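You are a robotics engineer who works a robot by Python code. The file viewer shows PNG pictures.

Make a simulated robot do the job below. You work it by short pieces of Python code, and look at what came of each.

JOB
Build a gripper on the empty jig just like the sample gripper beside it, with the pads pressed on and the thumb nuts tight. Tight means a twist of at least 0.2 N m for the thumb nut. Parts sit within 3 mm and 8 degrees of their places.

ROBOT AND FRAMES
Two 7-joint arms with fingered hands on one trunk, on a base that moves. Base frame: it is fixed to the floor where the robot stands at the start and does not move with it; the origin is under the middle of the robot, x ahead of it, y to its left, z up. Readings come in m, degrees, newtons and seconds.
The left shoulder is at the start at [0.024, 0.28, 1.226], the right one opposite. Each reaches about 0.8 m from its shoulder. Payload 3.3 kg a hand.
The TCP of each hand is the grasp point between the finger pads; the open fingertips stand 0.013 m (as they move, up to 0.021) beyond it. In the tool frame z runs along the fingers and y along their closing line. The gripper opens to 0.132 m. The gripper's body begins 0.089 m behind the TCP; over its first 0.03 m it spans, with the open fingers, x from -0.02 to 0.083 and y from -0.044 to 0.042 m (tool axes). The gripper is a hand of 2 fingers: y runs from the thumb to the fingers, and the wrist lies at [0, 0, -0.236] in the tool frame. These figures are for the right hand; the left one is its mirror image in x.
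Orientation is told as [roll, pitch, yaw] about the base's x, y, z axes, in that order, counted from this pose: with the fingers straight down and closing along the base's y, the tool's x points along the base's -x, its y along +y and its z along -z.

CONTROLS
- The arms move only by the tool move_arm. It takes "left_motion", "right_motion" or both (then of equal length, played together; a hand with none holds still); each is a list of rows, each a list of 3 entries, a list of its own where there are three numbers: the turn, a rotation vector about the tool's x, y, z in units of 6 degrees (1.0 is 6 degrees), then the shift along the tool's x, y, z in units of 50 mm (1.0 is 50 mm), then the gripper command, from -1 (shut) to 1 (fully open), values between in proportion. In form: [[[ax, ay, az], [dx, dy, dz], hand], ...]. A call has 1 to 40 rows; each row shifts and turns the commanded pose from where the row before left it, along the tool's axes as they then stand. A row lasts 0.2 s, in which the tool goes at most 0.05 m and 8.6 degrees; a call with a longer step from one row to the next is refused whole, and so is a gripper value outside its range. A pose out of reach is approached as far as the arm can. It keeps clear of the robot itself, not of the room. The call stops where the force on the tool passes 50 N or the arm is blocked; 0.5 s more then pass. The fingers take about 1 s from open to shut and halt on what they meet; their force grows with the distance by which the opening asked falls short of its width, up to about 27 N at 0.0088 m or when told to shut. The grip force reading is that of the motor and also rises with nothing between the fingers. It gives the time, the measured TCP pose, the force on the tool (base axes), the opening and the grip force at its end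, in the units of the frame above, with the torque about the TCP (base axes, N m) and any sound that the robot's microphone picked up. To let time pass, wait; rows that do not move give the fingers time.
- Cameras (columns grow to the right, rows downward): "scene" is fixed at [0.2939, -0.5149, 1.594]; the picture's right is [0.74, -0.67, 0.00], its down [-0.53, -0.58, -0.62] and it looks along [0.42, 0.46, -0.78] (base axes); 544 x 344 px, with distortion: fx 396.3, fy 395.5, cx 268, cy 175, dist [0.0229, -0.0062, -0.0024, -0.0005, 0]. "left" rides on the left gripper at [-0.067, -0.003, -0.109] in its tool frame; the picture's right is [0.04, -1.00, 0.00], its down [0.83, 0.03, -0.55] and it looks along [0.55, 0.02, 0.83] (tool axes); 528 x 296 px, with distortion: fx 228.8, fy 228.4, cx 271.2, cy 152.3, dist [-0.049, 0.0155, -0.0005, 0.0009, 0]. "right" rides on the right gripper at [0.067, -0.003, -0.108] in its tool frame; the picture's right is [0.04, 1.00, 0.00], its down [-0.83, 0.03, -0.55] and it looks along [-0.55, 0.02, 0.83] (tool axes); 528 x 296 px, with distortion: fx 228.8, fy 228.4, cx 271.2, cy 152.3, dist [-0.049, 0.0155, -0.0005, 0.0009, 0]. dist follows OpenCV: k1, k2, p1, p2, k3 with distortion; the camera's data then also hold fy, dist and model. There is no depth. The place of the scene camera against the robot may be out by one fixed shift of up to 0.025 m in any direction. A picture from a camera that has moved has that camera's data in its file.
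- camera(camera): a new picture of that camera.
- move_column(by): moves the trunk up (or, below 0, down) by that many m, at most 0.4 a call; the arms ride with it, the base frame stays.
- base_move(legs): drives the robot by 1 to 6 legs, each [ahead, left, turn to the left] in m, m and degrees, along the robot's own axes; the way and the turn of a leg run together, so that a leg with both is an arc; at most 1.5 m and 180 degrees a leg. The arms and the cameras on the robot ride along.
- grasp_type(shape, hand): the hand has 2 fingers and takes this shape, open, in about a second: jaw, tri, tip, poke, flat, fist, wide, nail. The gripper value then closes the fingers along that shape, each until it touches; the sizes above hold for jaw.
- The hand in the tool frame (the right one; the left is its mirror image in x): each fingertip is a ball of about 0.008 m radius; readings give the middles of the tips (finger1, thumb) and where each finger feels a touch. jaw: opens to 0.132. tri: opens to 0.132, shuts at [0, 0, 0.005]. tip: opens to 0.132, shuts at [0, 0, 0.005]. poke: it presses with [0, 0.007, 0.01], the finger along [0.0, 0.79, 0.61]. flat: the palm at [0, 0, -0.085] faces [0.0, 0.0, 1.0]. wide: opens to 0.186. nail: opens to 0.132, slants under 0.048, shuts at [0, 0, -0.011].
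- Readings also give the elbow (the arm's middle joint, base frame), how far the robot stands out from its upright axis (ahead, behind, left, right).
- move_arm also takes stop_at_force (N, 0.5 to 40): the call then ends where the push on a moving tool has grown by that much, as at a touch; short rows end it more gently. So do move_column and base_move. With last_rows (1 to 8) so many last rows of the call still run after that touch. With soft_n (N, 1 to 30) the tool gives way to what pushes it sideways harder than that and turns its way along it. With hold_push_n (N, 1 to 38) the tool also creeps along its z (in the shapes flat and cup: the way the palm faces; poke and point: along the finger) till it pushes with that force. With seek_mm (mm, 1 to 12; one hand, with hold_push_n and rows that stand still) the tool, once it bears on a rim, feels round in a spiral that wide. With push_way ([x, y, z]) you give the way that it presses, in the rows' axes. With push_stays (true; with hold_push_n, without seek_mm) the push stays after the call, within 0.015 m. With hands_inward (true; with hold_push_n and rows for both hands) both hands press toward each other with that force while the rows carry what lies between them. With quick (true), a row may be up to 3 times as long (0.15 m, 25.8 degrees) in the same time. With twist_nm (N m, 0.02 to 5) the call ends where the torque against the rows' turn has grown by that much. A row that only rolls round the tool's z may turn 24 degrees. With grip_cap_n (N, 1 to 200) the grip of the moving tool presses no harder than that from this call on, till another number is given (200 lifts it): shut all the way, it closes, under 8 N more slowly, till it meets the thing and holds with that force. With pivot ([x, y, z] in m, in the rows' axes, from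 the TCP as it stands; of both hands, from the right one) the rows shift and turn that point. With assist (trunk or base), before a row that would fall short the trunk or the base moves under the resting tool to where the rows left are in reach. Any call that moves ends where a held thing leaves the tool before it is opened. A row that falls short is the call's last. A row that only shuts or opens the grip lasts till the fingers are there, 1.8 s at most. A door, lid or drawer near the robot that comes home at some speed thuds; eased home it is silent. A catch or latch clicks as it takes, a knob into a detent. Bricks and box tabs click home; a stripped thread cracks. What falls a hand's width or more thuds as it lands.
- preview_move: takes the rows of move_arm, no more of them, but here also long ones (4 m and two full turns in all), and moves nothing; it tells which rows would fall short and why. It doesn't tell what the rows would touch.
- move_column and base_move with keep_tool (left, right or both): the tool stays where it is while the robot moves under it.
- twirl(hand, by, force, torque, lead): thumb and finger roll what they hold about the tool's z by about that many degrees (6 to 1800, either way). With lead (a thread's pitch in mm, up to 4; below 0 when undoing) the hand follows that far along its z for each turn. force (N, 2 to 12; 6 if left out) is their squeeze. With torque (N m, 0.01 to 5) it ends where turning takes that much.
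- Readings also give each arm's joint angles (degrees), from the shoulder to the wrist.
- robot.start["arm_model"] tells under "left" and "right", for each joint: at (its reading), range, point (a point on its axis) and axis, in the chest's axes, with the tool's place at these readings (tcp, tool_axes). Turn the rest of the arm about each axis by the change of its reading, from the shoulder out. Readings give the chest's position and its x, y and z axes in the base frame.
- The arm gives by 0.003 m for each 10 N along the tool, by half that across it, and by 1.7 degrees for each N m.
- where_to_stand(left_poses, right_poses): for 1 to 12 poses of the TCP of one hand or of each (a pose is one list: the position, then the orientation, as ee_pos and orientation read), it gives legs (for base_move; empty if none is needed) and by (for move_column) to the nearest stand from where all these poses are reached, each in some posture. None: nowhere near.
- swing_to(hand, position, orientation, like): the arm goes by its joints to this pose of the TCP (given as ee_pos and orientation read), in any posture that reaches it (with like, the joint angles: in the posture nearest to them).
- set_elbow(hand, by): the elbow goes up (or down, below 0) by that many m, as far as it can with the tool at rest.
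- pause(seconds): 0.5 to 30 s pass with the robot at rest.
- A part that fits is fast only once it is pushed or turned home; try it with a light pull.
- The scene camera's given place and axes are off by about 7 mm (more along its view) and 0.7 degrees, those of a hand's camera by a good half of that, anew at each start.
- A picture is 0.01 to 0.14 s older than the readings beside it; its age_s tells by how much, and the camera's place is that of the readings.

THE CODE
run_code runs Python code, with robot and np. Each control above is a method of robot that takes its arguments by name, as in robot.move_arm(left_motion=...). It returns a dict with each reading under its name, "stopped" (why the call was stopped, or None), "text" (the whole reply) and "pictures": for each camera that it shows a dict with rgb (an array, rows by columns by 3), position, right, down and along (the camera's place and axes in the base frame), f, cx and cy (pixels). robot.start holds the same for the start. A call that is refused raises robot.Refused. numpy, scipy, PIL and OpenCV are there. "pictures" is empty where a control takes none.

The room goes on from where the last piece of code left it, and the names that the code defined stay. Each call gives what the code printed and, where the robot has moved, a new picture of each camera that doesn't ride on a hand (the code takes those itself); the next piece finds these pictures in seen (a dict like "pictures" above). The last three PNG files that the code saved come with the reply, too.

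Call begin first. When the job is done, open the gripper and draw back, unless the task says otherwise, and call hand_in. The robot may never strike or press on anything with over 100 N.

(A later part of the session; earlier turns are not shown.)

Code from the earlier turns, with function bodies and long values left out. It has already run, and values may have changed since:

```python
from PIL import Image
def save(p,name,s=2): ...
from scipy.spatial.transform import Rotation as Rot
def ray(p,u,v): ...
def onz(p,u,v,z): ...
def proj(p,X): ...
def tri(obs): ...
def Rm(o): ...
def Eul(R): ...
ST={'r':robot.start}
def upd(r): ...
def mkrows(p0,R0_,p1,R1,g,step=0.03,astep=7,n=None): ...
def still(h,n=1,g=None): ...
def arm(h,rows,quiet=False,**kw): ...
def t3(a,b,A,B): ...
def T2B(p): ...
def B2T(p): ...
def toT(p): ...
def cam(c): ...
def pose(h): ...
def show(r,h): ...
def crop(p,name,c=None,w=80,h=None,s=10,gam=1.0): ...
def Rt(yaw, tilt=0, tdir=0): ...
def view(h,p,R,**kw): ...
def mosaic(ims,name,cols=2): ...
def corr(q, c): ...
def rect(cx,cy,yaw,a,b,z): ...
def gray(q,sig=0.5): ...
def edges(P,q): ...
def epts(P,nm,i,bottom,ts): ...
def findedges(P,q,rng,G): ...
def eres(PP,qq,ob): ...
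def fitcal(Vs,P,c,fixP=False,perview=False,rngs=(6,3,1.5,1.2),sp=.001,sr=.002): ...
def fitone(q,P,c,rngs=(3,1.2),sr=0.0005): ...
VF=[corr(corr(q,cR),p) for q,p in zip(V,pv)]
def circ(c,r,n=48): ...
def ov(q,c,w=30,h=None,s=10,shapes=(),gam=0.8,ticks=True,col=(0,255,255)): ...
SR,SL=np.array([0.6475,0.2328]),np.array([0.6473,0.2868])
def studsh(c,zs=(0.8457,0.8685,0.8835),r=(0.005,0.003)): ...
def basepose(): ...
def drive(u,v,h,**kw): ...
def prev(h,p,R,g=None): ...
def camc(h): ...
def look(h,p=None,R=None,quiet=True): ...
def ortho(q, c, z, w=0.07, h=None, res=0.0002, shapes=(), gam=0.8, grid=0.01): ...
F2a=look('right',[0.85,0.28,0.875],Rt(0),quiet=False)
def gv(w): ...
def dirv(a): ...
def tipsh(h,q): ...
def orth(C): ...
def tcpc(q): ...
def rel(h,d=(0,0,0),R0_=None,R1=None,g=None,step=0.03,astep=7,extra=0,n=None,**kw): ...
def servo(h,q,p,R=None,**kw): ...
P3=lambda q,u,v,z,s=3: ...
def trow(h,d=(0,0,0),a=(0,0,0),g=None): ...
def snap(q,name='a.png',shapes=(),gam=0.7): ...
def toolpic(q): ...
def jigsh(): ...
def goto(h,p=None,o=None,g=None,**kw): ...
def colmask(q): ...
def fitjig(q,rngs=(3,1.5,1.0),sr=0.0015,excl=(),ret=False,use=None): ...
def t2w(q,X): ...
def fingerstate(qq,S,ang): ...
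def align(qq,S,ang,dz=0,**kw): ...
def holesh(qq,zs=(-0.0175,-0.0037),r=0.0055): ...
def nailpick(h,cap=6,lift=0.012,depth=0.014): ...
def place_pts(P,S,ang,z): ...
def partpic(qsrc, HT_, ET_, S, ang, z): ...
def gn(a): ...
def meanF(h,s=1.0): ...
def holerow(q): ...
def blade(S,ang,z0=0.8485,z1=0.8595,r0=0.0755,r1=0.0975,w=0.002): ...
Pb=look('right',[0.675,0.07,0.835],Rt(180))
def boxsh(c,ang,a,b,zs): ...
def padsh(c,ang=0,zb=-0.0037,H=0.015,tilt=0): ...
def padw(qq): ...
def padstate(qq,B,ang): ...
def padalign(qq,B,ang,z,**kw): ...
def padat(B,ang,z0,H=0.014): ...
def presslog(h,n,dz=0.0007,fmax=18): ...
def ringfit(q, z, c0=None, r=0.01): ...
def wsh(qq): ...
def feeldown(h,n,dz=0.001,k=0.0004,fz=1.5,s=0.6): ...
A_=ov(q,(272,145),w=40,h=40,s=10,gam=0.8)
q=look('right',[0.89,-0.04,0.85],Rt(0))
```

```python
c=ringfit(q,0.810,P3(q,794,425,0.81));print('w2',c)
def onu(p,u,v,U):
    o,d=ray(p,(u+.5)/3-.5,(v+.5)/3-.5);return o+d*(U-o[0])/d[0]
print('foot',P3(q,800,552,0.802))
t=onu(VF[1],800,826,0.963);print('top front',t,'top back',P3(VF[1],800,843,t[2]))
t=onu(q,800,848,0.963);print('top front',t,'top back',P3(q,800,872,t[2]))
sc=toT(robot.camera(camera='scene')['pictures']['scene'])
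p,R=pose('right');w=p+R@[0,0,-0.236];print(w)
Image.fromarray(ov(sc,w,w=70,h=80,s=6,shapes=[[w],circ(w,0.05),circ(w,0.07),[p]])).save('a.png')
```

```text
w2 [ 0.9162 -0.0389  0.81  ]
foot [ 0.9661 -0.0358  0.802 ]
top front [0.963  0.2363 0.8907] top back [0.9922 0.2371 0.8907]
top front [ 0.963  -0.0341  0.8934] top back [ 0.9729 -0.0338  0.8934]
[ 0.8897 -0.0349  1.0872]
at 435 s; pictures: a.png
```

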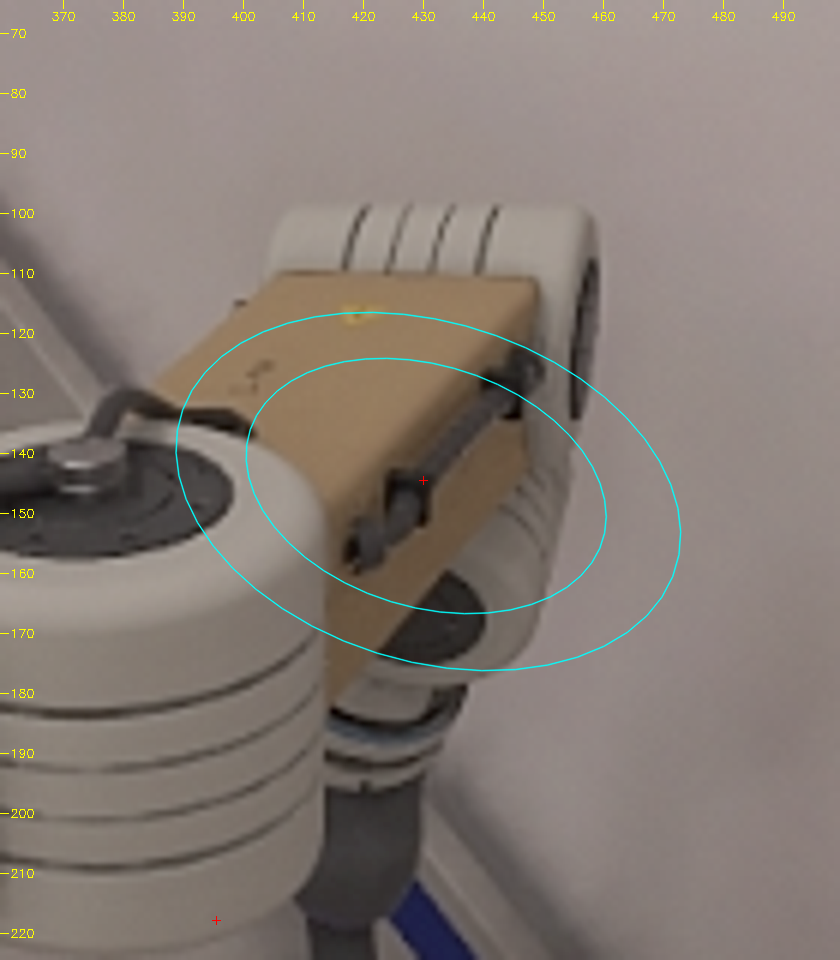

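```python
servo('right',q,[c[0],c[1],0.812],Rt(0,2,0),step=0.004,g=gv(0.031),stop_at_force=4)
q=look('right');c=ringfit(q,0.810);print(c,tcpc(q)[0])
servo('right',q,[c[0],c[1],0.8025],None,step=0.003,quiet=True)
q=look('right');c=ringfit(q,0.810);p0=tcpc(q)[0];print(c,p0)
Image.fromarray(ortho(q,p0,0.810,w=0.02,h=0.02,res=0.00007,grid=0.005,shapes=[circ(c,0.01),[[p0[0],p0[1],0.81]]])).save('b.png')
```

```text
servo d(mm) [ 27.8  -5.6 -43.2]
t=437.9 right P [ 0.9186 -0.0471  0.8091] O [ 0.5 -2.1 -0.1] F [-0.3 -0.1 -0.3] T [-0.04 -0.03 -0.01] open 0.0323 gf 0.2 | stop: None {"right joints allow a turn about the tool's z of": [140.0, -210.0]}
[ 0.9143 -0.0399  0.81  ] [ 0.916  -0.0449  0.8095]
servo d(mm) [-1.8  4.9 -7. ]
[ 0.9145 -0.0393  0.81  ] [ 0.9152 -0.0388  0.8018]
at 440 s; pictures: scene, b.png
```

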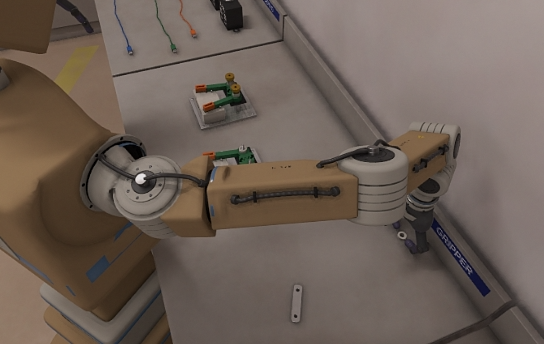

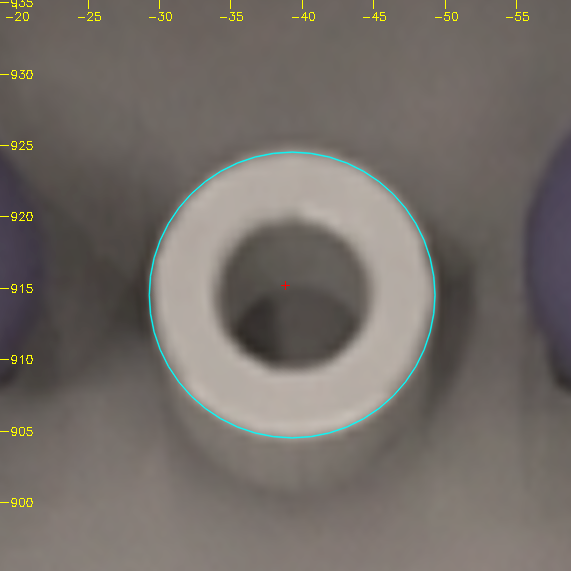

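```python
q1,qg,q2=nailpick('right',cap=4,depth=0.009)
goto('right',[0.80,0.08,0.815],Rt(60),step=0.008,astep=3,quiet=True)
q3=look('right');show(ST['r'],'right')
mosaic([ov(x,(274,145),w=40,h=40,s=5,gam=0.7) for x in(q1,qg,q2,q3)],'m.png',4)
```

```text
t=441.6 right P [ 0.9155 -0.04    0.7978] O [ 0.5 -2.1 -0.1] F [-0.2  1.   0.9] T [-0.   -0.02  0.  ] open 0.0326 gf 0.1 | stop: stopped in row 6 (right hand): the force on the tool changed by as much as was asked; the commanded pose now lies on the row's line, as far along as the tool got {'right_touch': [[0.0051, 0.0187, -0.0034], [0.0, -0.0239, -0.0034]], "right joints allow a turn about the tool's z of": [140.0, -220.0], 'stopped in row 6 (right hand)': "the force on the tool changed by as much as was asked; the commanded pose now lies on the row's line, as far along as the tool got"}
touch z [ 0.915  -0.0387  0.7981]
t=444.4 right P [ 0.9153 -0.0406  0.7972] O [ 0.5 -2.1 -0.1] F [-1.3  0.5  3.6] T [-0.05  0.01 -0.02] open 0.0169 gf 3.8 | stop: None {'left_mean force': [0.0, 0.33, -0.02], 'right_mean force': [0.15, 0.11, 3.27], 'right_touch': [[0.0005, 0.0099, -0.0094], [0.0006, -0.0145, -0.0081]], "right joints allow a turn about the tool's z of": [140.0, -220.0]}
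[[0.0002, 0.0135, -0.0113], [0.0006, -0.0182, -0.0108]]
t=446.4 right P [ 0.9154 -0.0418  0.8086] O [ 0.5 -2.1 -0.1] F [0.4 0.8 0.3] T [-0.02 -0.01  0.01] open 0.0158 gf 2.8 | stop: None {'left_mean force': [-0.37, -0.14, 0.01], 'right_mean force': [0.47, -0.27, -0.3], 'right_touch': [[-0.0008, 0.0075, -0.0108], [-0.0015, -0.0115, -0.0083]]}
t=451.7 right P [0.7988 0.0815 0.8136] O [-0.1  0.2 60. ] F [-0.1 -0.1  0.2] T [ 0.01  0.03 -0.01] open 0.0147 gf 2.5 | stop: None {'left_mean force': [-0.48, 0.16, 0.16], 'right_mean force': [-0.31, 0.23, 0.14], 'right_touch': [[-0.0002, 0.0084, -0.0096], [-0.0012, -0.0123, -0.0088]]}
at 452 s; pictures: scene, m.png
```

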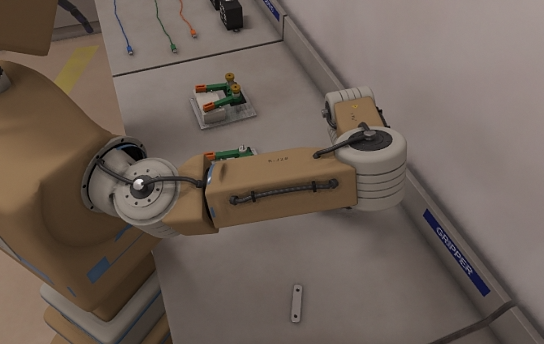

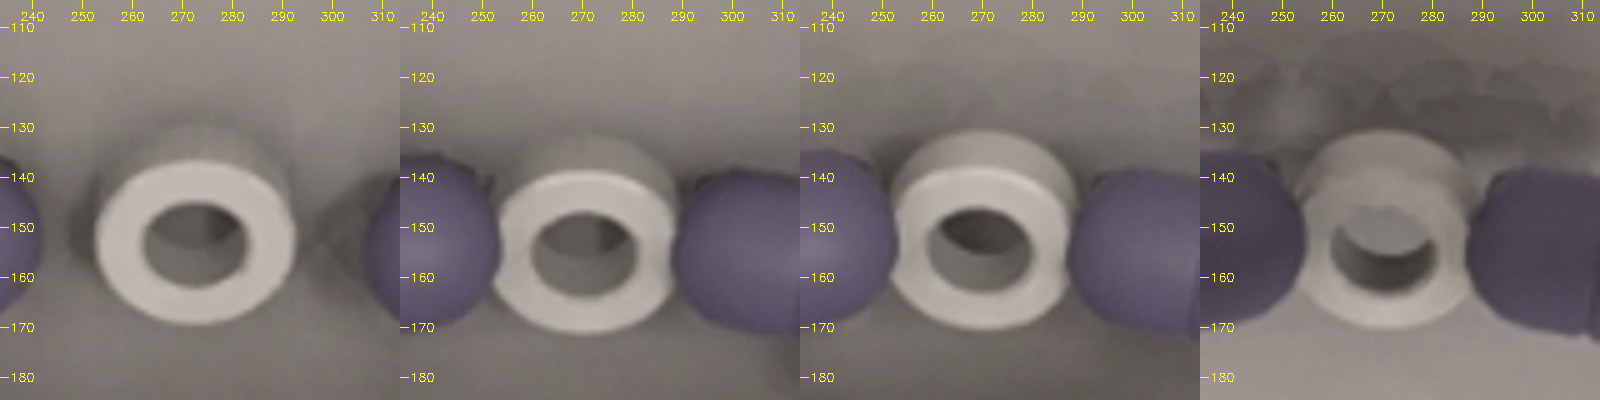

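```python
print(prev('right',[SR[0],SR[1],0.856],Rt(90)))
goto('right',[0.68,0.13,0.85],Rt(90),step=0.01,astep=4,quiet=True)
goto('right',[0.655,0.17,0.892],Rt(90),step=0.01,quiet=True)
goto('right',[SR[0]-0.0015,SR[1]-0.001,0.890],Rt(90),step=0.01)
q=look('right');qq=fitjig(q);print(tcpc(qq)[0])
mosaic([ov(qq,(272,150),w=55,h=55,s=8,gam=0.8),ov(qq,(272,150),w=55,h=55,s=8,gam=0.8,shapes=jigsh())],'m.png')
```

```text
every row is in reach
right fingertips at the last pose, as now bent (base frame): [[0.676, -0.014, 0.867], [0.705, -0.025, 0.867]]
t=459.8 right P [0.6478 0.232  0.888 ] O [ 0.  -0.1 90. ] F [-0.2 -0.1  0.8] T [-0.01 -0.04 -0.01] open 0.0115 gf 4.6 | stop: None {'right_touch': [[-0.004, 0.0083, -0.0021], [-0.0041, -0.0111, -0.0034]], "right joints allow a turn about the tool's z of": [130.0, -210.0]}
fit n [14  5  0  0  9  1  0  6] res 0.16 shift mm [-0.1 -0.8  0.9] rot [-0.    0.01 -0.06]
[0.6457 0.232  0.8901]
at 460 s; pictures: scene, m.png
```

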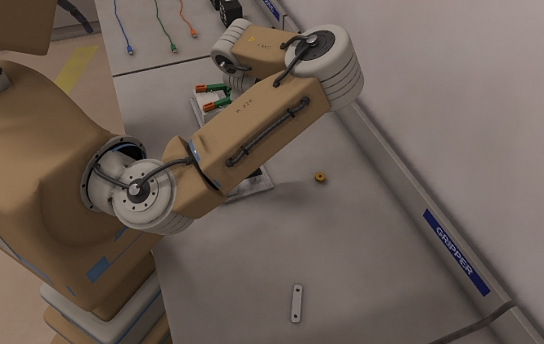

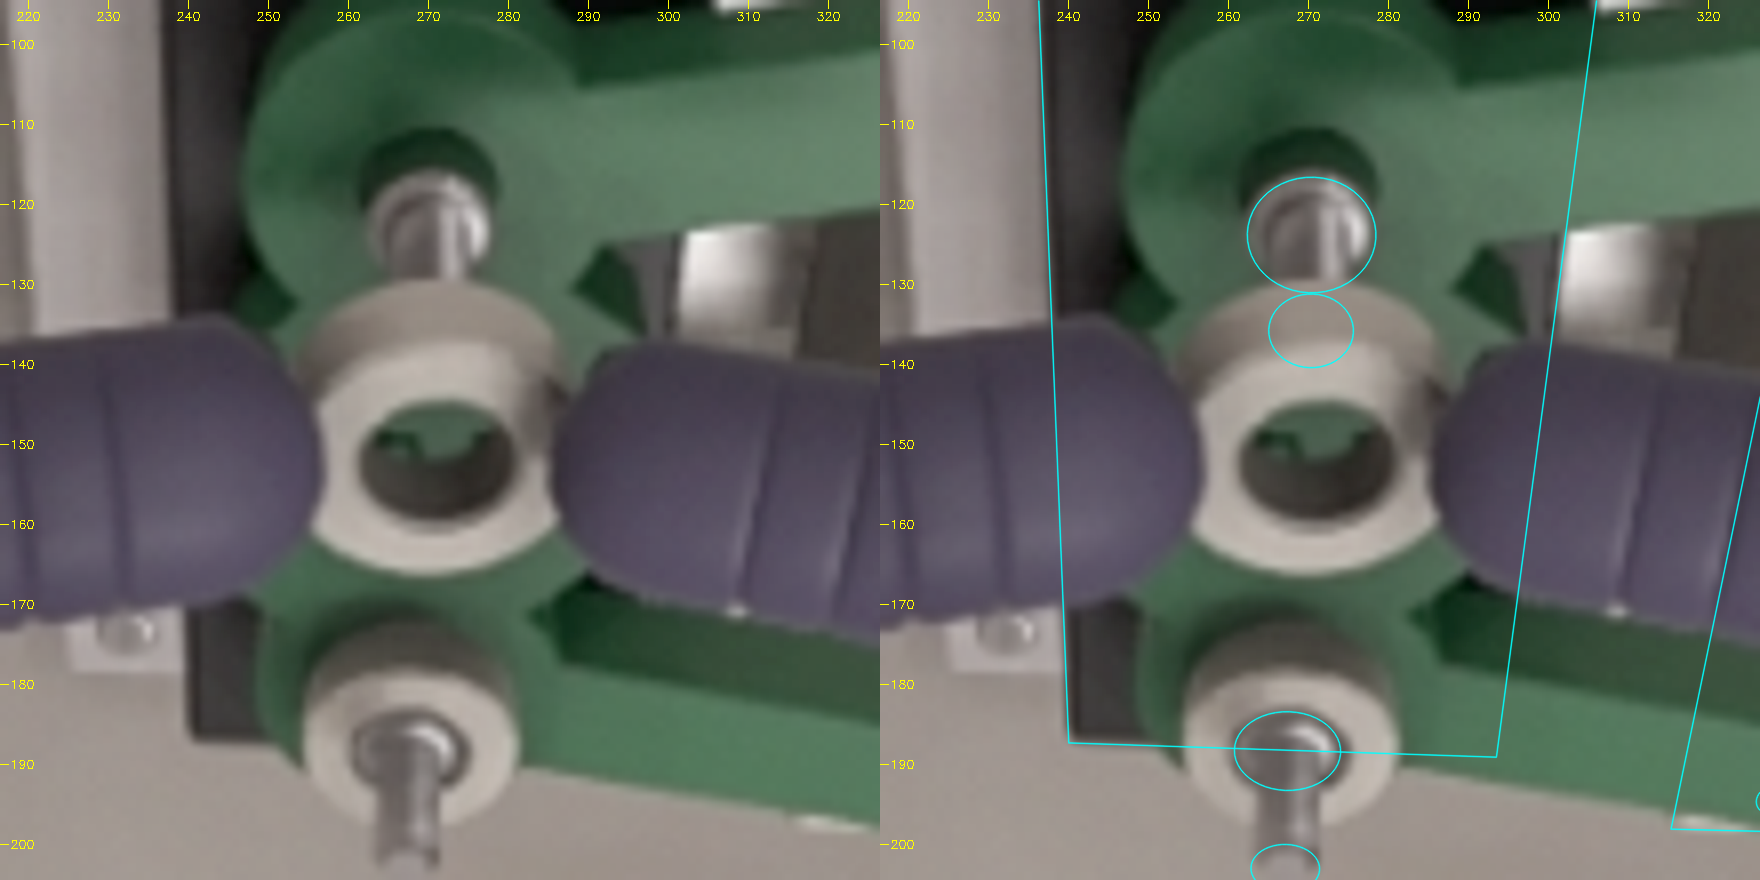

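```python
qt=toolpic(q);wt=onz(qt,271.1,152.8,-0.0042);p,R=tcpc(qq);s=R.T@(np.r_[SR,0.8835]-p);print(wt,s)
d=s-wt-[0.0005,0,0];print(d)
r=arm('right',[trow('right',(d[0]/2,d[1]/2,0))]*2+[trow('right',(0,0,0.002))]*5,stop_at_force=2.5)
q=look('right');qq=fitjig(q);print(tcpc(qq)[0]);show(ST['r'],'right')
mosaic([ov(qq,(272,150),w=40,h=45,s=10,gam=0.8),ov(qq,(272,150),w=40,h=45,s=10,gam=0.8,shapes=jigsh())],'m.png')
```

```text
[-0.0051 -0.0012 -0.0042] [-0.0008 -0.0018  0.0066]
[ 0.0038 -0.0006  0.0108]
t=462.1 right P [0.648  0.2273 0.8813] O [ 0.  -0.1 90. ] F [ 0.4  0.4 -0.2] T [0.03 0.02 0.02] open 0.0119 gf 3.8 | stop: None {'right_touch': [[-0.0049, 0.0092, -0.0032], [-0.004, -0.0114, -0.003]], "right joints allow a turn about the tool's z of": [130.0, -210.0]}
fit n [14  3  1  0 10  1  0  4] res 0.28 shift mm [ 0.2 -0.5 -1.6] rot [-0.01  0.   -0.03]
[0.6472 0.2274 0.8808]
t=462.6 right P [0.648  0.2273 0.8813] O [ 0.  -0.1 90. ] F [ 0.5  0.6 -0.1] T [-0.02  0.02 -0.04] open 0.0119 gf 3.7 | stop: None {'left_mean force': [0.27, 0.3, 0.11], 'right_mean force': [-0.23, 0.06, -0.07], 'right_touch': [[-0.0039, 0.0092, -0.0027], [-0.0039, -0.0114, -0.0025]]}
at 463 s; pictures: scene, m.png
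```

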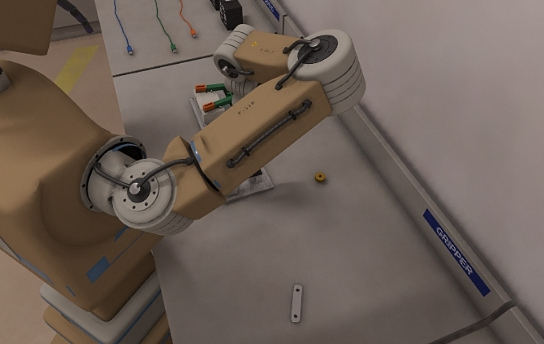

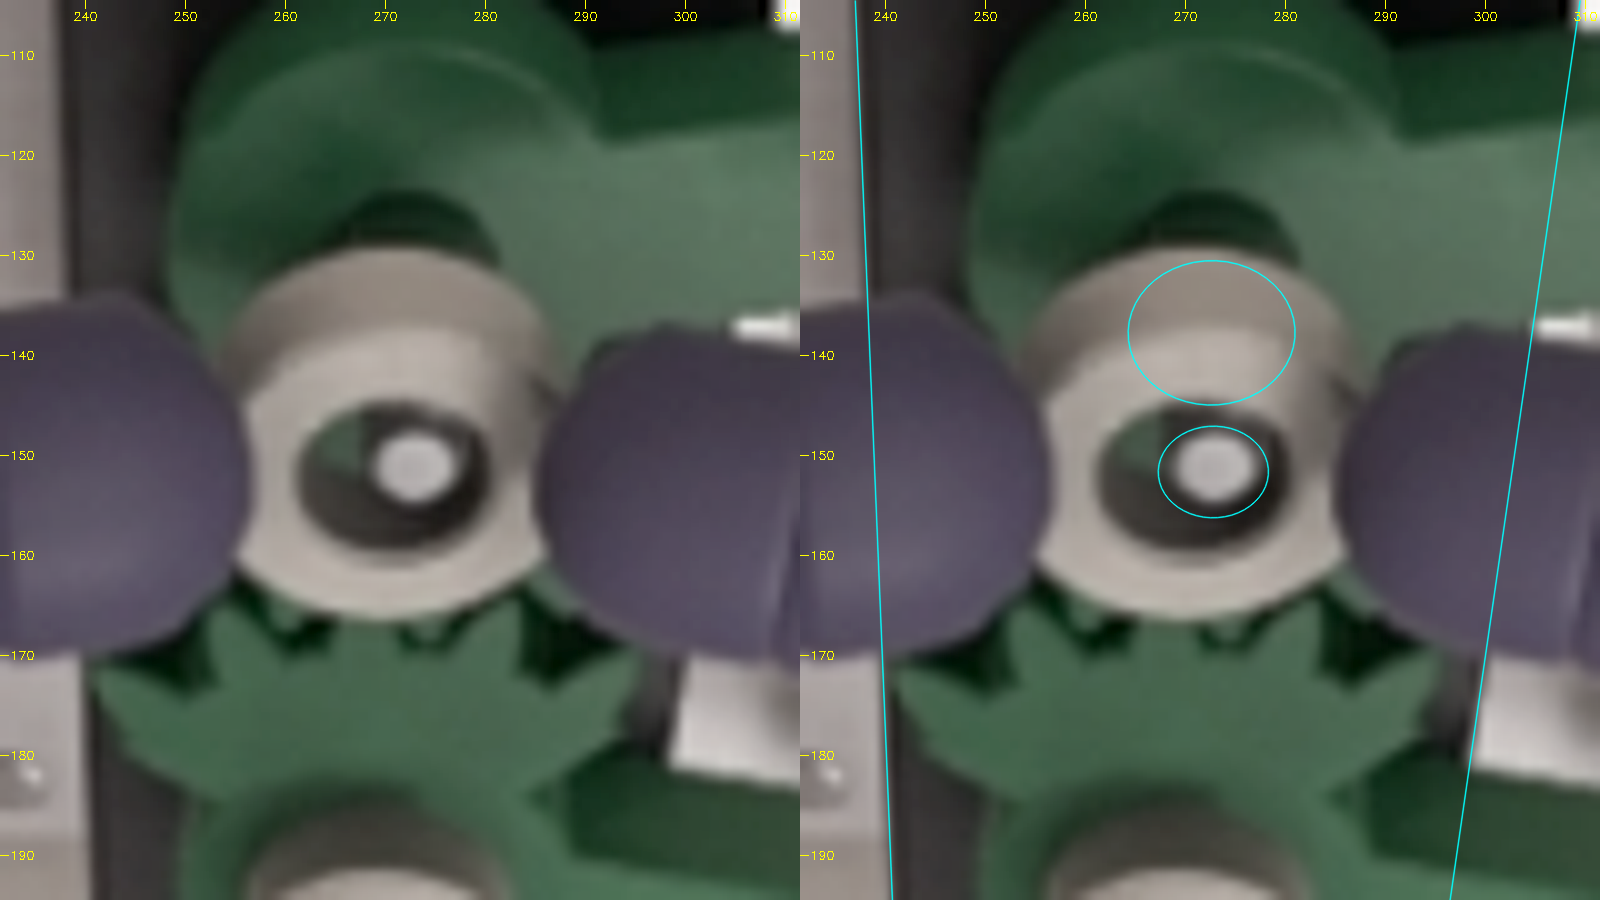

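```python
p,R=tcpc(qq);s=R.T@(np.r_[SR,0.8835]-p);d=s-wt-[0.0005,0,0];print(d)
arm('right',[trow('right',(d[0],d[1],0.003)),trow('right',(0,0,0.003))],quiet=True)
feeldown('right',9,dz=0.0012,fz=1.2)
q=look('right');print(tcpc(q)[0]);A_=ov(q,(272,150),w=40,h=45,s=8,gam=0.8)
arm('right',still('right',1,gv(0.021))+still('right',1,gv(0.026))+still('right',2,gv(0.034)))
q=look('right');B_=ov(q,(272,150),w=40,h=45,s=8,gam=0.8)
mosaic([A_,B_],'m.png')
```

```text
[-0.0008  0.001   0.0016]
F [-0.09  0.66 -0.13] P [0.647  0.2296 0.8747]
F [-0.17  0.03  0.33] P [0.6459 0.2289 0.8734]
F [ 0.38 -0.35 -0.22] P [0.6471 0.2286 0.8717]
F [-0.09 -0.14 -0.69] P [0.6467 0.228  0.8696]
F [ 0.25 -0.4   0.18] P [0.647  0.228  0.8698]
F [ 0.06 -0.5  -0.12] P [0.6467 0.2278 0.8669]
F [-0.13 -0.3  -0.03] P [0.6465 0.2284 0.8658]
F [-2.23  0.02  1.01] P [0.6471 0.2287 0.866 ]
F [-0.24 -0.37  0.17] P [0.6472 0.2293 0.8646]
[0.6447 0.2298 0.8636]
t=476.0 right P [0.6473 0.2289 0.8627] O [ 0.  -0.1 90. ] F [ 0.1  0.3 -0.2] T [0.02 0.02 0.01] open 0.0306 gf 0.0 | stop: None {'left_mean force': [-0.08, -0.03, -0.12], 'right_mean force': [0.16, -0.5, 0.21], "right joints allow a turn about the tool's z of": [130.0, -210.0]}
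at 477 s; pictures: scene, m.png
```

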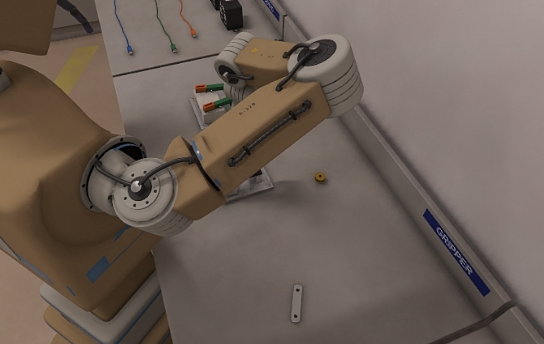

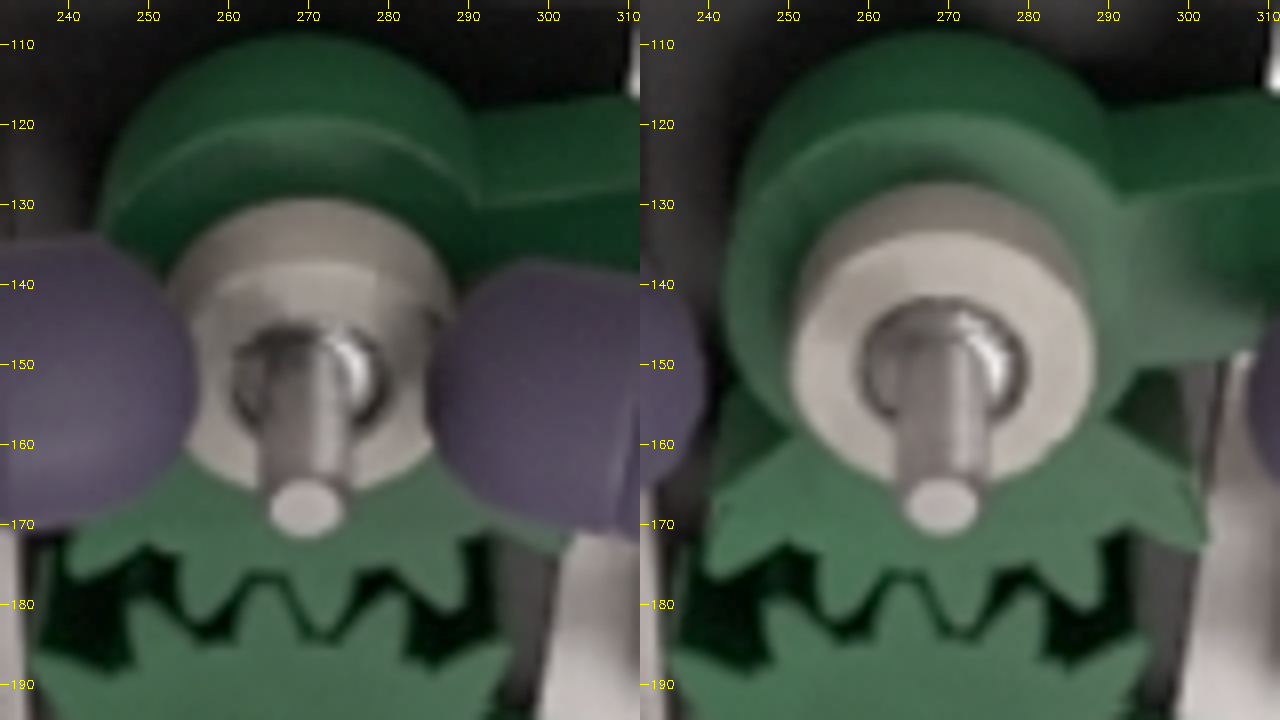

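```python
rel('right',[0,0,0.03],step=0.006,quiet=True)
goto('right',[0.70,0.20,0.94],Rt(90),quiet=True)
drive(0.23,0.245,15)
show(ST['r'],'right')
a=P3(Pb,1383,489,0.807);b=P3(Pb,1501,567,0.807);print(a,b,np.linalg.norm(a-b));cl=(a+b)/2;al_=np.degrees(np.arctan2(*(a-b)[1::-1]));print(al_)
print(prev('right',[cl[0],cl[1],0.84],Rt(al_)))
print(prev('right',[cl[0],cl[1],0.798],Rt(al_)))
```

```text
base [ 0.23   0.247 14.8  ] None {}
t=481.3 right P [0.6577 0.071  0.9387] O [ 0.2  0.2 67.5] F [-0.3  0.7  1. ] T [ 0.   -0.01  0.  ] open 0.0306 gf 0.1 | stop: None {}
[ 0.641  -0.0768  0.807 ] [ 0.6155 -0.1254  0.807 ] 0.05491436612576268
62.22888589395151
every row is in reach
right fingertips at the last pose, as now bent (base frame): [[0.532, -0.301, 0.851], [0.565, -0.339, 0.852]]
every row is in reach
right fingertips at the last pose, as now bent (base frame): [[0.532, -0.301, 0.809], [0.565, -0.339, 0.81]]
at 481 s; pictures: scene
```

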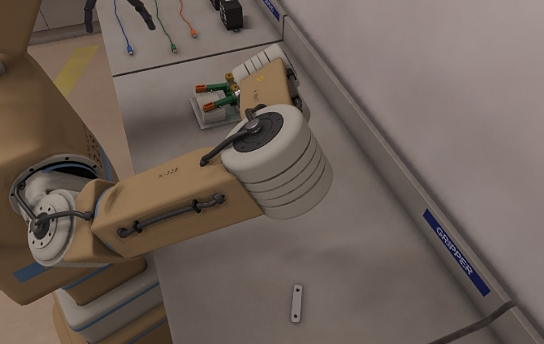

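```python
q=look('right',[cl[0],cl[1],0.818],Rt(al_));snap(q,'a.png');p0,R0_=tcpc(q);print(p0,Eul(R0_))
Image.fromarray(ortho(q,p0,0.807,w=0.045,h=0.03,res=0.00008,grid=0.005,shapes=[[[p0[0],p0[1],0.807]]],gam=1.2)).save('b.png')
```

```text
[ 0.6255 -0.1008  0.8189] [ 0.1007 -0.0876 62.3828]
at 484 s; pictures: scene, a.png, b.png
```

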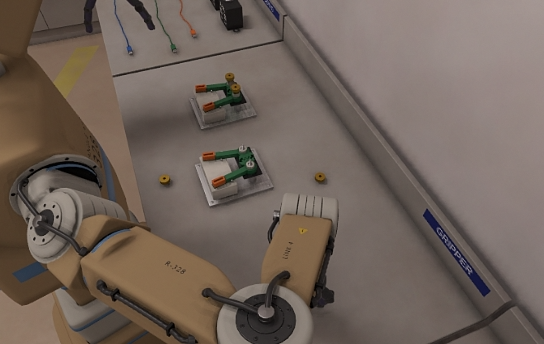

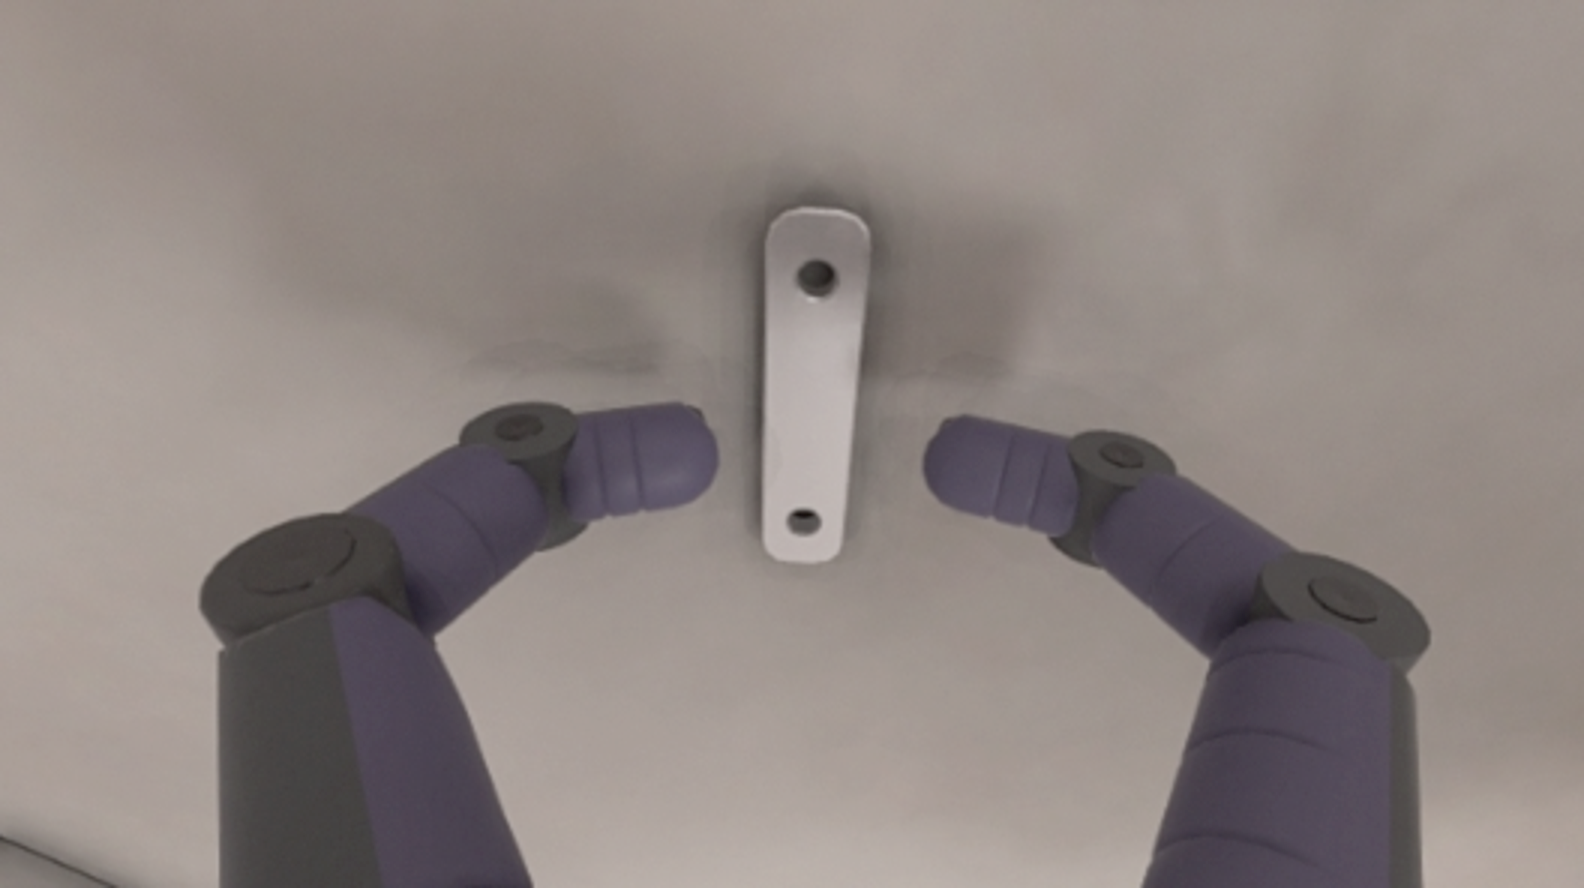

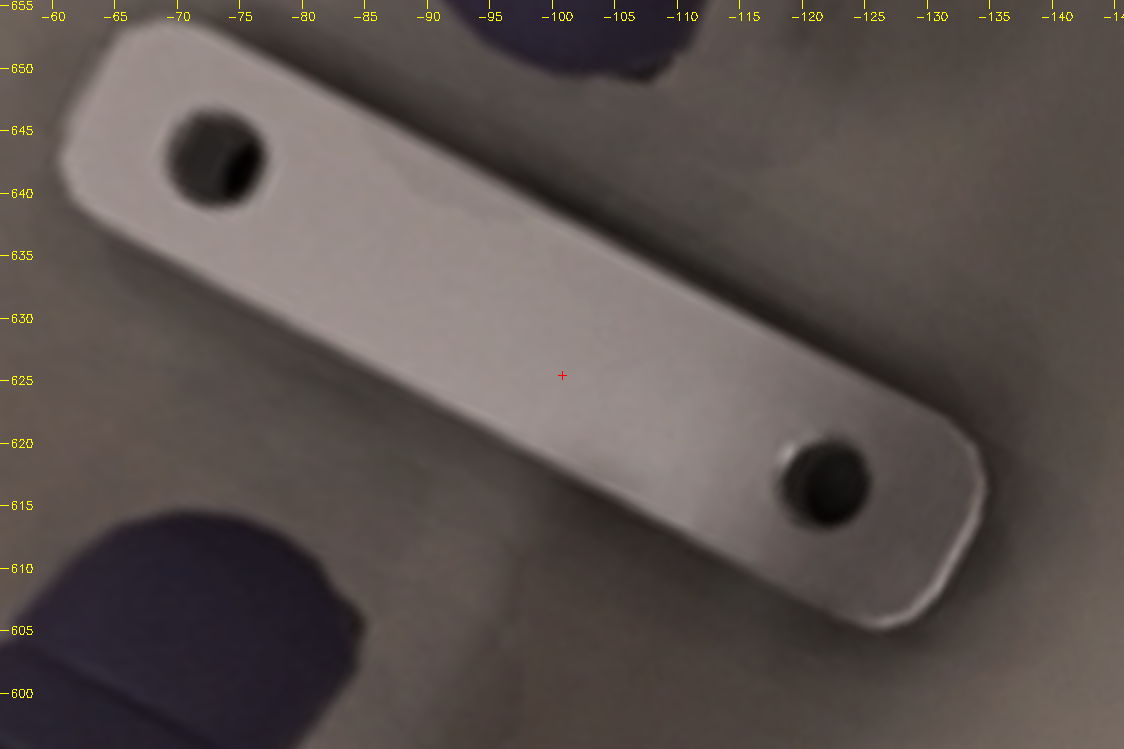

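```python
servo('right',q,[0.6296,-0.0982,0.803],Rt(62),step=0.004,g=gv(0.029),quiet=True)
q=look('right');a=ortho(q,tcpc(q)[0],0.8085,w=0.045,h=0.03,res=0.00012,grid=0.005,shapes=[[[*tcpc(q)[0][:2],0.8085]]],gam=1.2);Image.fromarray(a).save('b.png')
q1,qg,q2=nailpick('right',cap=8,depth=0.009,lift=0.010)
rows=([trow('right',(0,0.004,0),(0,0,-4))]*3+[trow('right',(0,-0.004,0),(0,0,4))]*3+[trow('right',(0.01,0,-0.003))]+[trow('right',(-0.01,0,0.003))])*3
arm('right',rows)
upd(robot.pause(seconds=4));q3=camc('right');show(ST['r'],'right')
mosaic([ov(x,(274,145),w=45,h=75,s=4,gam=0.9) for x in(q1,qg,q2,q3)],'m.png',4)
```

```text
servo d(mm) [  4.1   2.6 -15.9]
t=488.3 right P [ 0.6306 -0.0959  0.7972] O [-0.1  0.2 61.9] F [-0.1  1.4  0.1] T [ 0.04 -0.01  0.02] open 0.0305 gf 0.1 | stop: stopped in row 8 (right hand): the force on the tool changed by as much as was asked; the commanded pose now lies on the row's line, as far along as the tool got {'right_touch': [[-0.0023, 0.0182, -0.0029], None], "right joints allow a turn about the tool's z of": [170.0, -170.0], 'stopped in row 8 (right hand)': "the force on the tool changed by as much as was asked; the commanded pose now lies on the row's line, as far along as the tool got"}
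touch z [ 0.6287 -0.0954  0.7988]
t=491.4 right P [ 0.6301 -0.0965  0.7974] O [-0.1  0.1 61.9] F [-1.2  0.3  1.8] T [-0.   -0.04 -0.02] open 0.0138 gf 5.1 | stop: None {'left_mean force': [-0.07, -0.27, 0.0], 'right_mean force': [-0.3, -0.04, 2.86], 'right_touch': [[0.0, 0.0065, -0.0081], [-0.0002, -0.0114, -0.0082]], "right joints allow a turn about the tool's z of": [170.0, -170.0]}
[[0.0002, 0.0115, -0.0092], [-0.0001, -0.0171, -0.0109]]
t=493.4 right P [ 0.6307 -0.0966  0.8068] O [-0.1  0.2 61.9] F [0.7 0.3 0.4] T [0.01 0.04 0.01] open 0.0104 gf 7.9 | stop: None {'left_mean force': [-0.28, 0.25, 0.0], 'right_mean force': [0.4, 0.39, -0.4], 'right_touch': [[-0.0005, 0.0069, -0.0034], [-0.0004, -0.0104, -0.004]]}
t=498.5 right P [ 0.6324 -0.094   0.8066] O [-0.3  0.3 61.7] F [ 0.3  0.  -0.2] T [-0.02 -0.02  0.01] open 0.0101 gf 7.8 | stop: None {'right_touch': [[0.0004, 0.0056, -0.0042], [-0.0007, -0.0114, -0.0029]], "right joints allow a turn about the tool's z of": [170.0, -170.0]}
t=502.5 right P [ 0.6323 -0.0942  0.8068] O [-0.4  0.2 61.7] F [-0.2 -0.9 -0.8] T [-0.01 -0.    0.03] open 0.0101 gf 8.0 | stop: None {'left_mean force': [0.07, 0.02, -0.08], 'right_mean force': [-0.1, -0.02, -0.05], 'right_touch': [[0.0004, 0.0056, -0.0039], [0.0, -0.0118, -0.0029]]}
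at 503 s; pictures: scene, b.png, m.png
```

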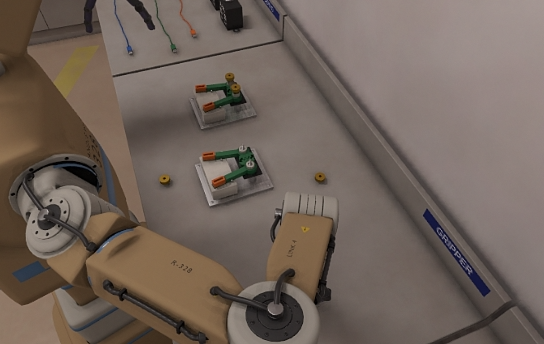

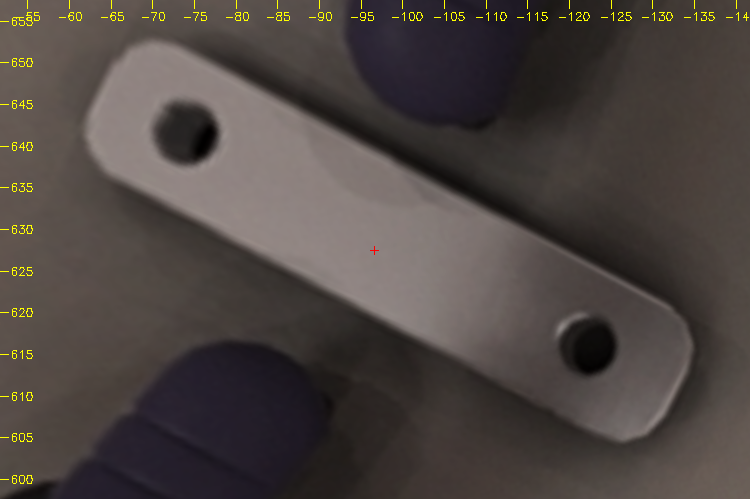

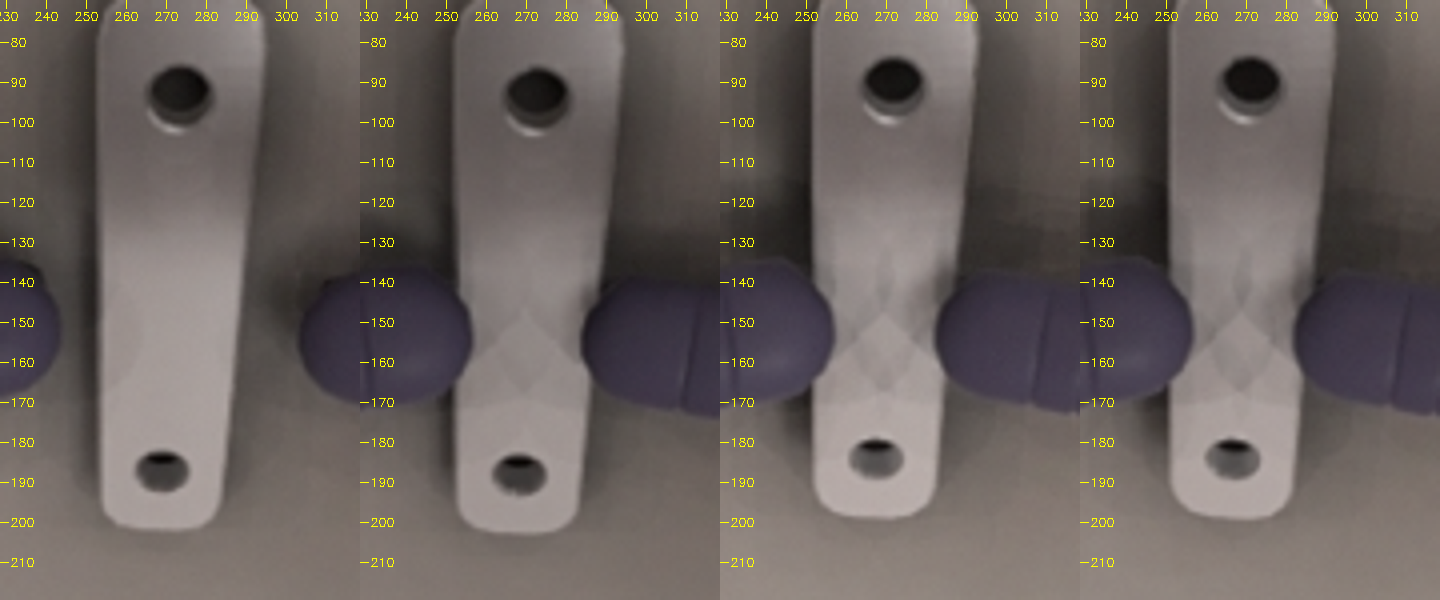

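```python
def linkmodel(L=0.039,W=0.009,rc=0.006):
    P=[]
    for (sx,sy,a0) in((1,1,0),(-1,1,90),(-1,-1,180),(1,-1,270)):
        for a in np.radians(np.linspace(a0,a0+90,6)): P.append([sx*(L-rc)+rc*np.cos(a),sy*(W-rc)+rc*np.sin(a),0])
    P.append(P[0]);return [np.array(P),circ([0.027,0,0],0.0038),circ([-0.027,0,0],0.0038)]
def linksh(x): 
    R=Rot.from_euler('xyz',x[3:],degrees=True).as_matrix();return [s@R.T+x[:3] for s in linkmodel()]
for nm,qx,h1,h2 in(('table',q1,(273.3,94),(269,187.6)),('held',q3,(270.3,92.2),(266.7,184.5))):
    qt=toolpic(qx)
    for z in(-0.010,-0.008,-0.006,-0.004): 
        a,b=onz(qt,*h1,z),onz(qt,*h2,z);print(nm,z,a,b,np.linalg.norm(a-b).round(4))
Image.fromarray(np.hstack([ov(toolpic(q1),(272,135),w=30,h=75,s=8,gam=0.9),ov(toolpic(q3),(272,135),w=30,h=75,s=8,gam=0.9)])).save('a.png')
```

```text
table -0.01 [ 0.0295 -0.0018 -0.01  ] [-0.0249 -0.0016 -0.01  ] 0.0545
table -0.008 [ 0.0288 -0.0017 -0.008 ] [-0.0268 -0.0015 -0.008 ] 0.0556
table -0.006 [ 0.0281 -0.0017 -0.006 ] [-0.0286 -0.0015 -0.006 ] 0.0567
table -0.004 [ 0.0275 -0.0016 -0.004 ] [-0.0304 -0.0014 -0.004 ] 0.0579
held -0.01 [ 0.0303 -0.0031 -0.01  ] [-0.0227 -0.0029 -0.01  ] 0.0529
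held -0.008 [ 0.0296 -0.0031 -0.008 ] [-0.0244 -0.0029 -0.008 ] 0.054
held -0.006 [ 0.0289 -0.0031 -0.006 ] [-0.0262 -0.0029 -0.006 ] 0.0551
held -0.004 [ 0.0282 -0.0031 -0.004 ] [-0.028  -0.0029 -0.004 ] 0.0562
at 503 s; pictures: a.png
```

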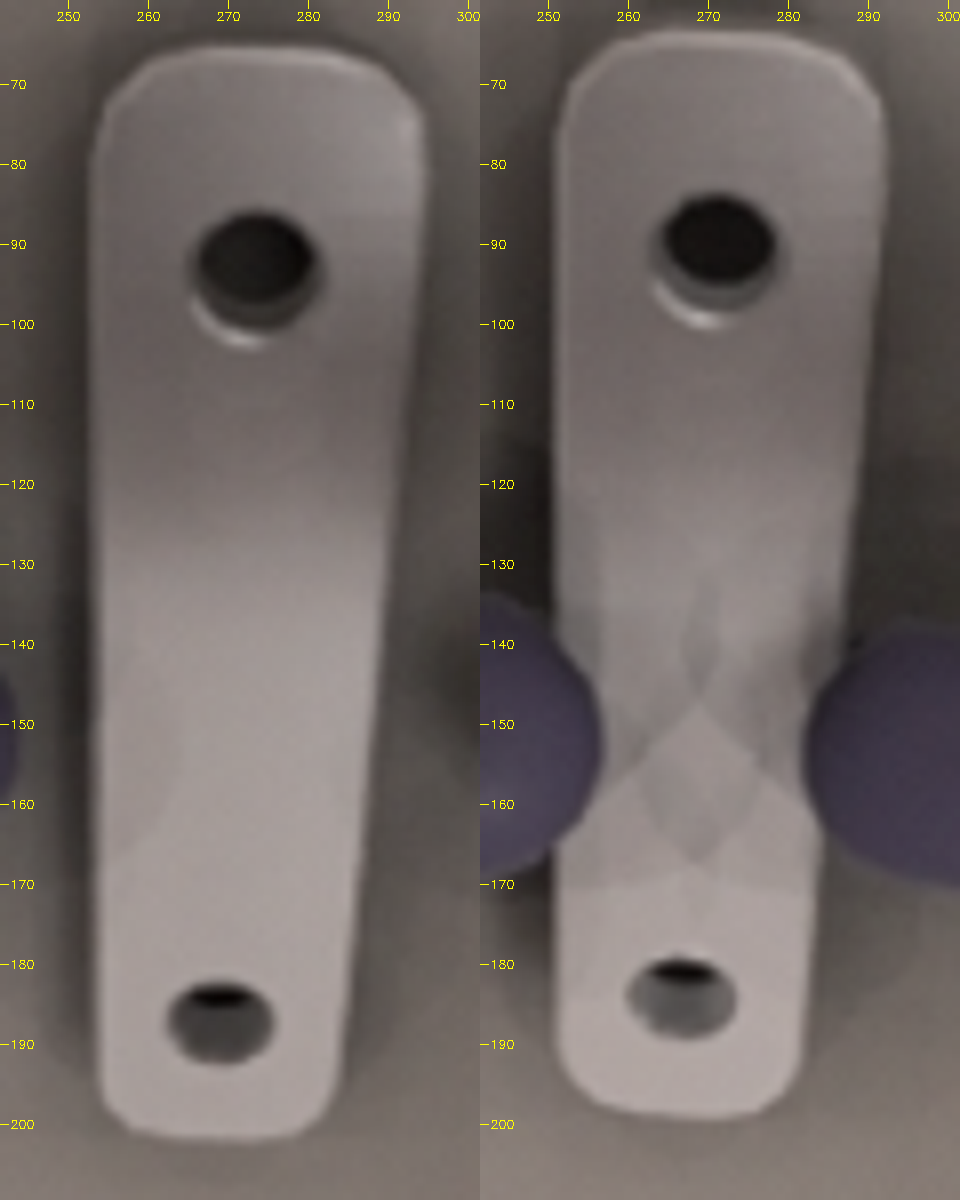

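```python
LH=np.array([[0.0296,-0.0031,-0.008],[-0.0244,-0.0029,-0.008]])
mid=(SL+SR)/2
tp=np.r_[mid,0]-Rt(90.2)@np.r_[LH.mean(0)[:2],0]
print(tp,prev('right',[tp[0],tp[1],0.866],Rt(90.2)))
goto('right',[0.635,-0.08,0.82],None,step=0.005,quiet=True)
goto('right',[0.645,0.10,0.835],Rt(90.2),step=0.012,astep=3,quiet=True)
goto('right',[0.645,0.12,0.894],Rt(90.2),step=0.01,quiet=True)
goto('right',[tp[0],tp[1],0.893],Rt(90.2),step=0.012)
q=look('right');qq=fitjig(q);print(tcpc(qq)[0])
Image.fromarray(np.hstack([ov(qq,(272,135),w=40,h=80,s=7,gam=0.9),ov(qq,(272,135),w=40,h=80,s=7,gam=0.9,shapes=jigsh()+[t2w(qq,circ(h,0.0038)) for h in LH])])).save('a.png')
print((t2w(qq,LH)[:,:2]-[SR,SL])*1000)
```

```text
[0.6444 0.2624 0.    ] every row is in reach
right fingertips at the last pose, as now bent (base frame): [[0.683, 0.015, 0.876], [0.71, 0.005, 0.876]]
t=512.8 right P [0.6466 0.2609 0.8947] O [-0.2  0.2 90.3] F [-0.6  0.5 -0.3] T [-0.01 -0.01  0.  ] open 0.0099 gf 8.4 | stop: None {'right_touch': [[-0.0004, 0.007, -0.0025], [-0.0006, -0.0113, -0.003]], "right joints allow a turn about the tool's z of": [170.0, -200.0]}
fit n [14  7  0  4 10  6  0  9] res 0.16 shift mm [-0.6 -1.1  0.1] rot [-0.01 -0.01  0.11]
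[0.6464 0.2635 0.8937]
[[2.0662 1.1543]
 [1.8241 1.1526]]
at 513 s; pictures: scene, a.png
```

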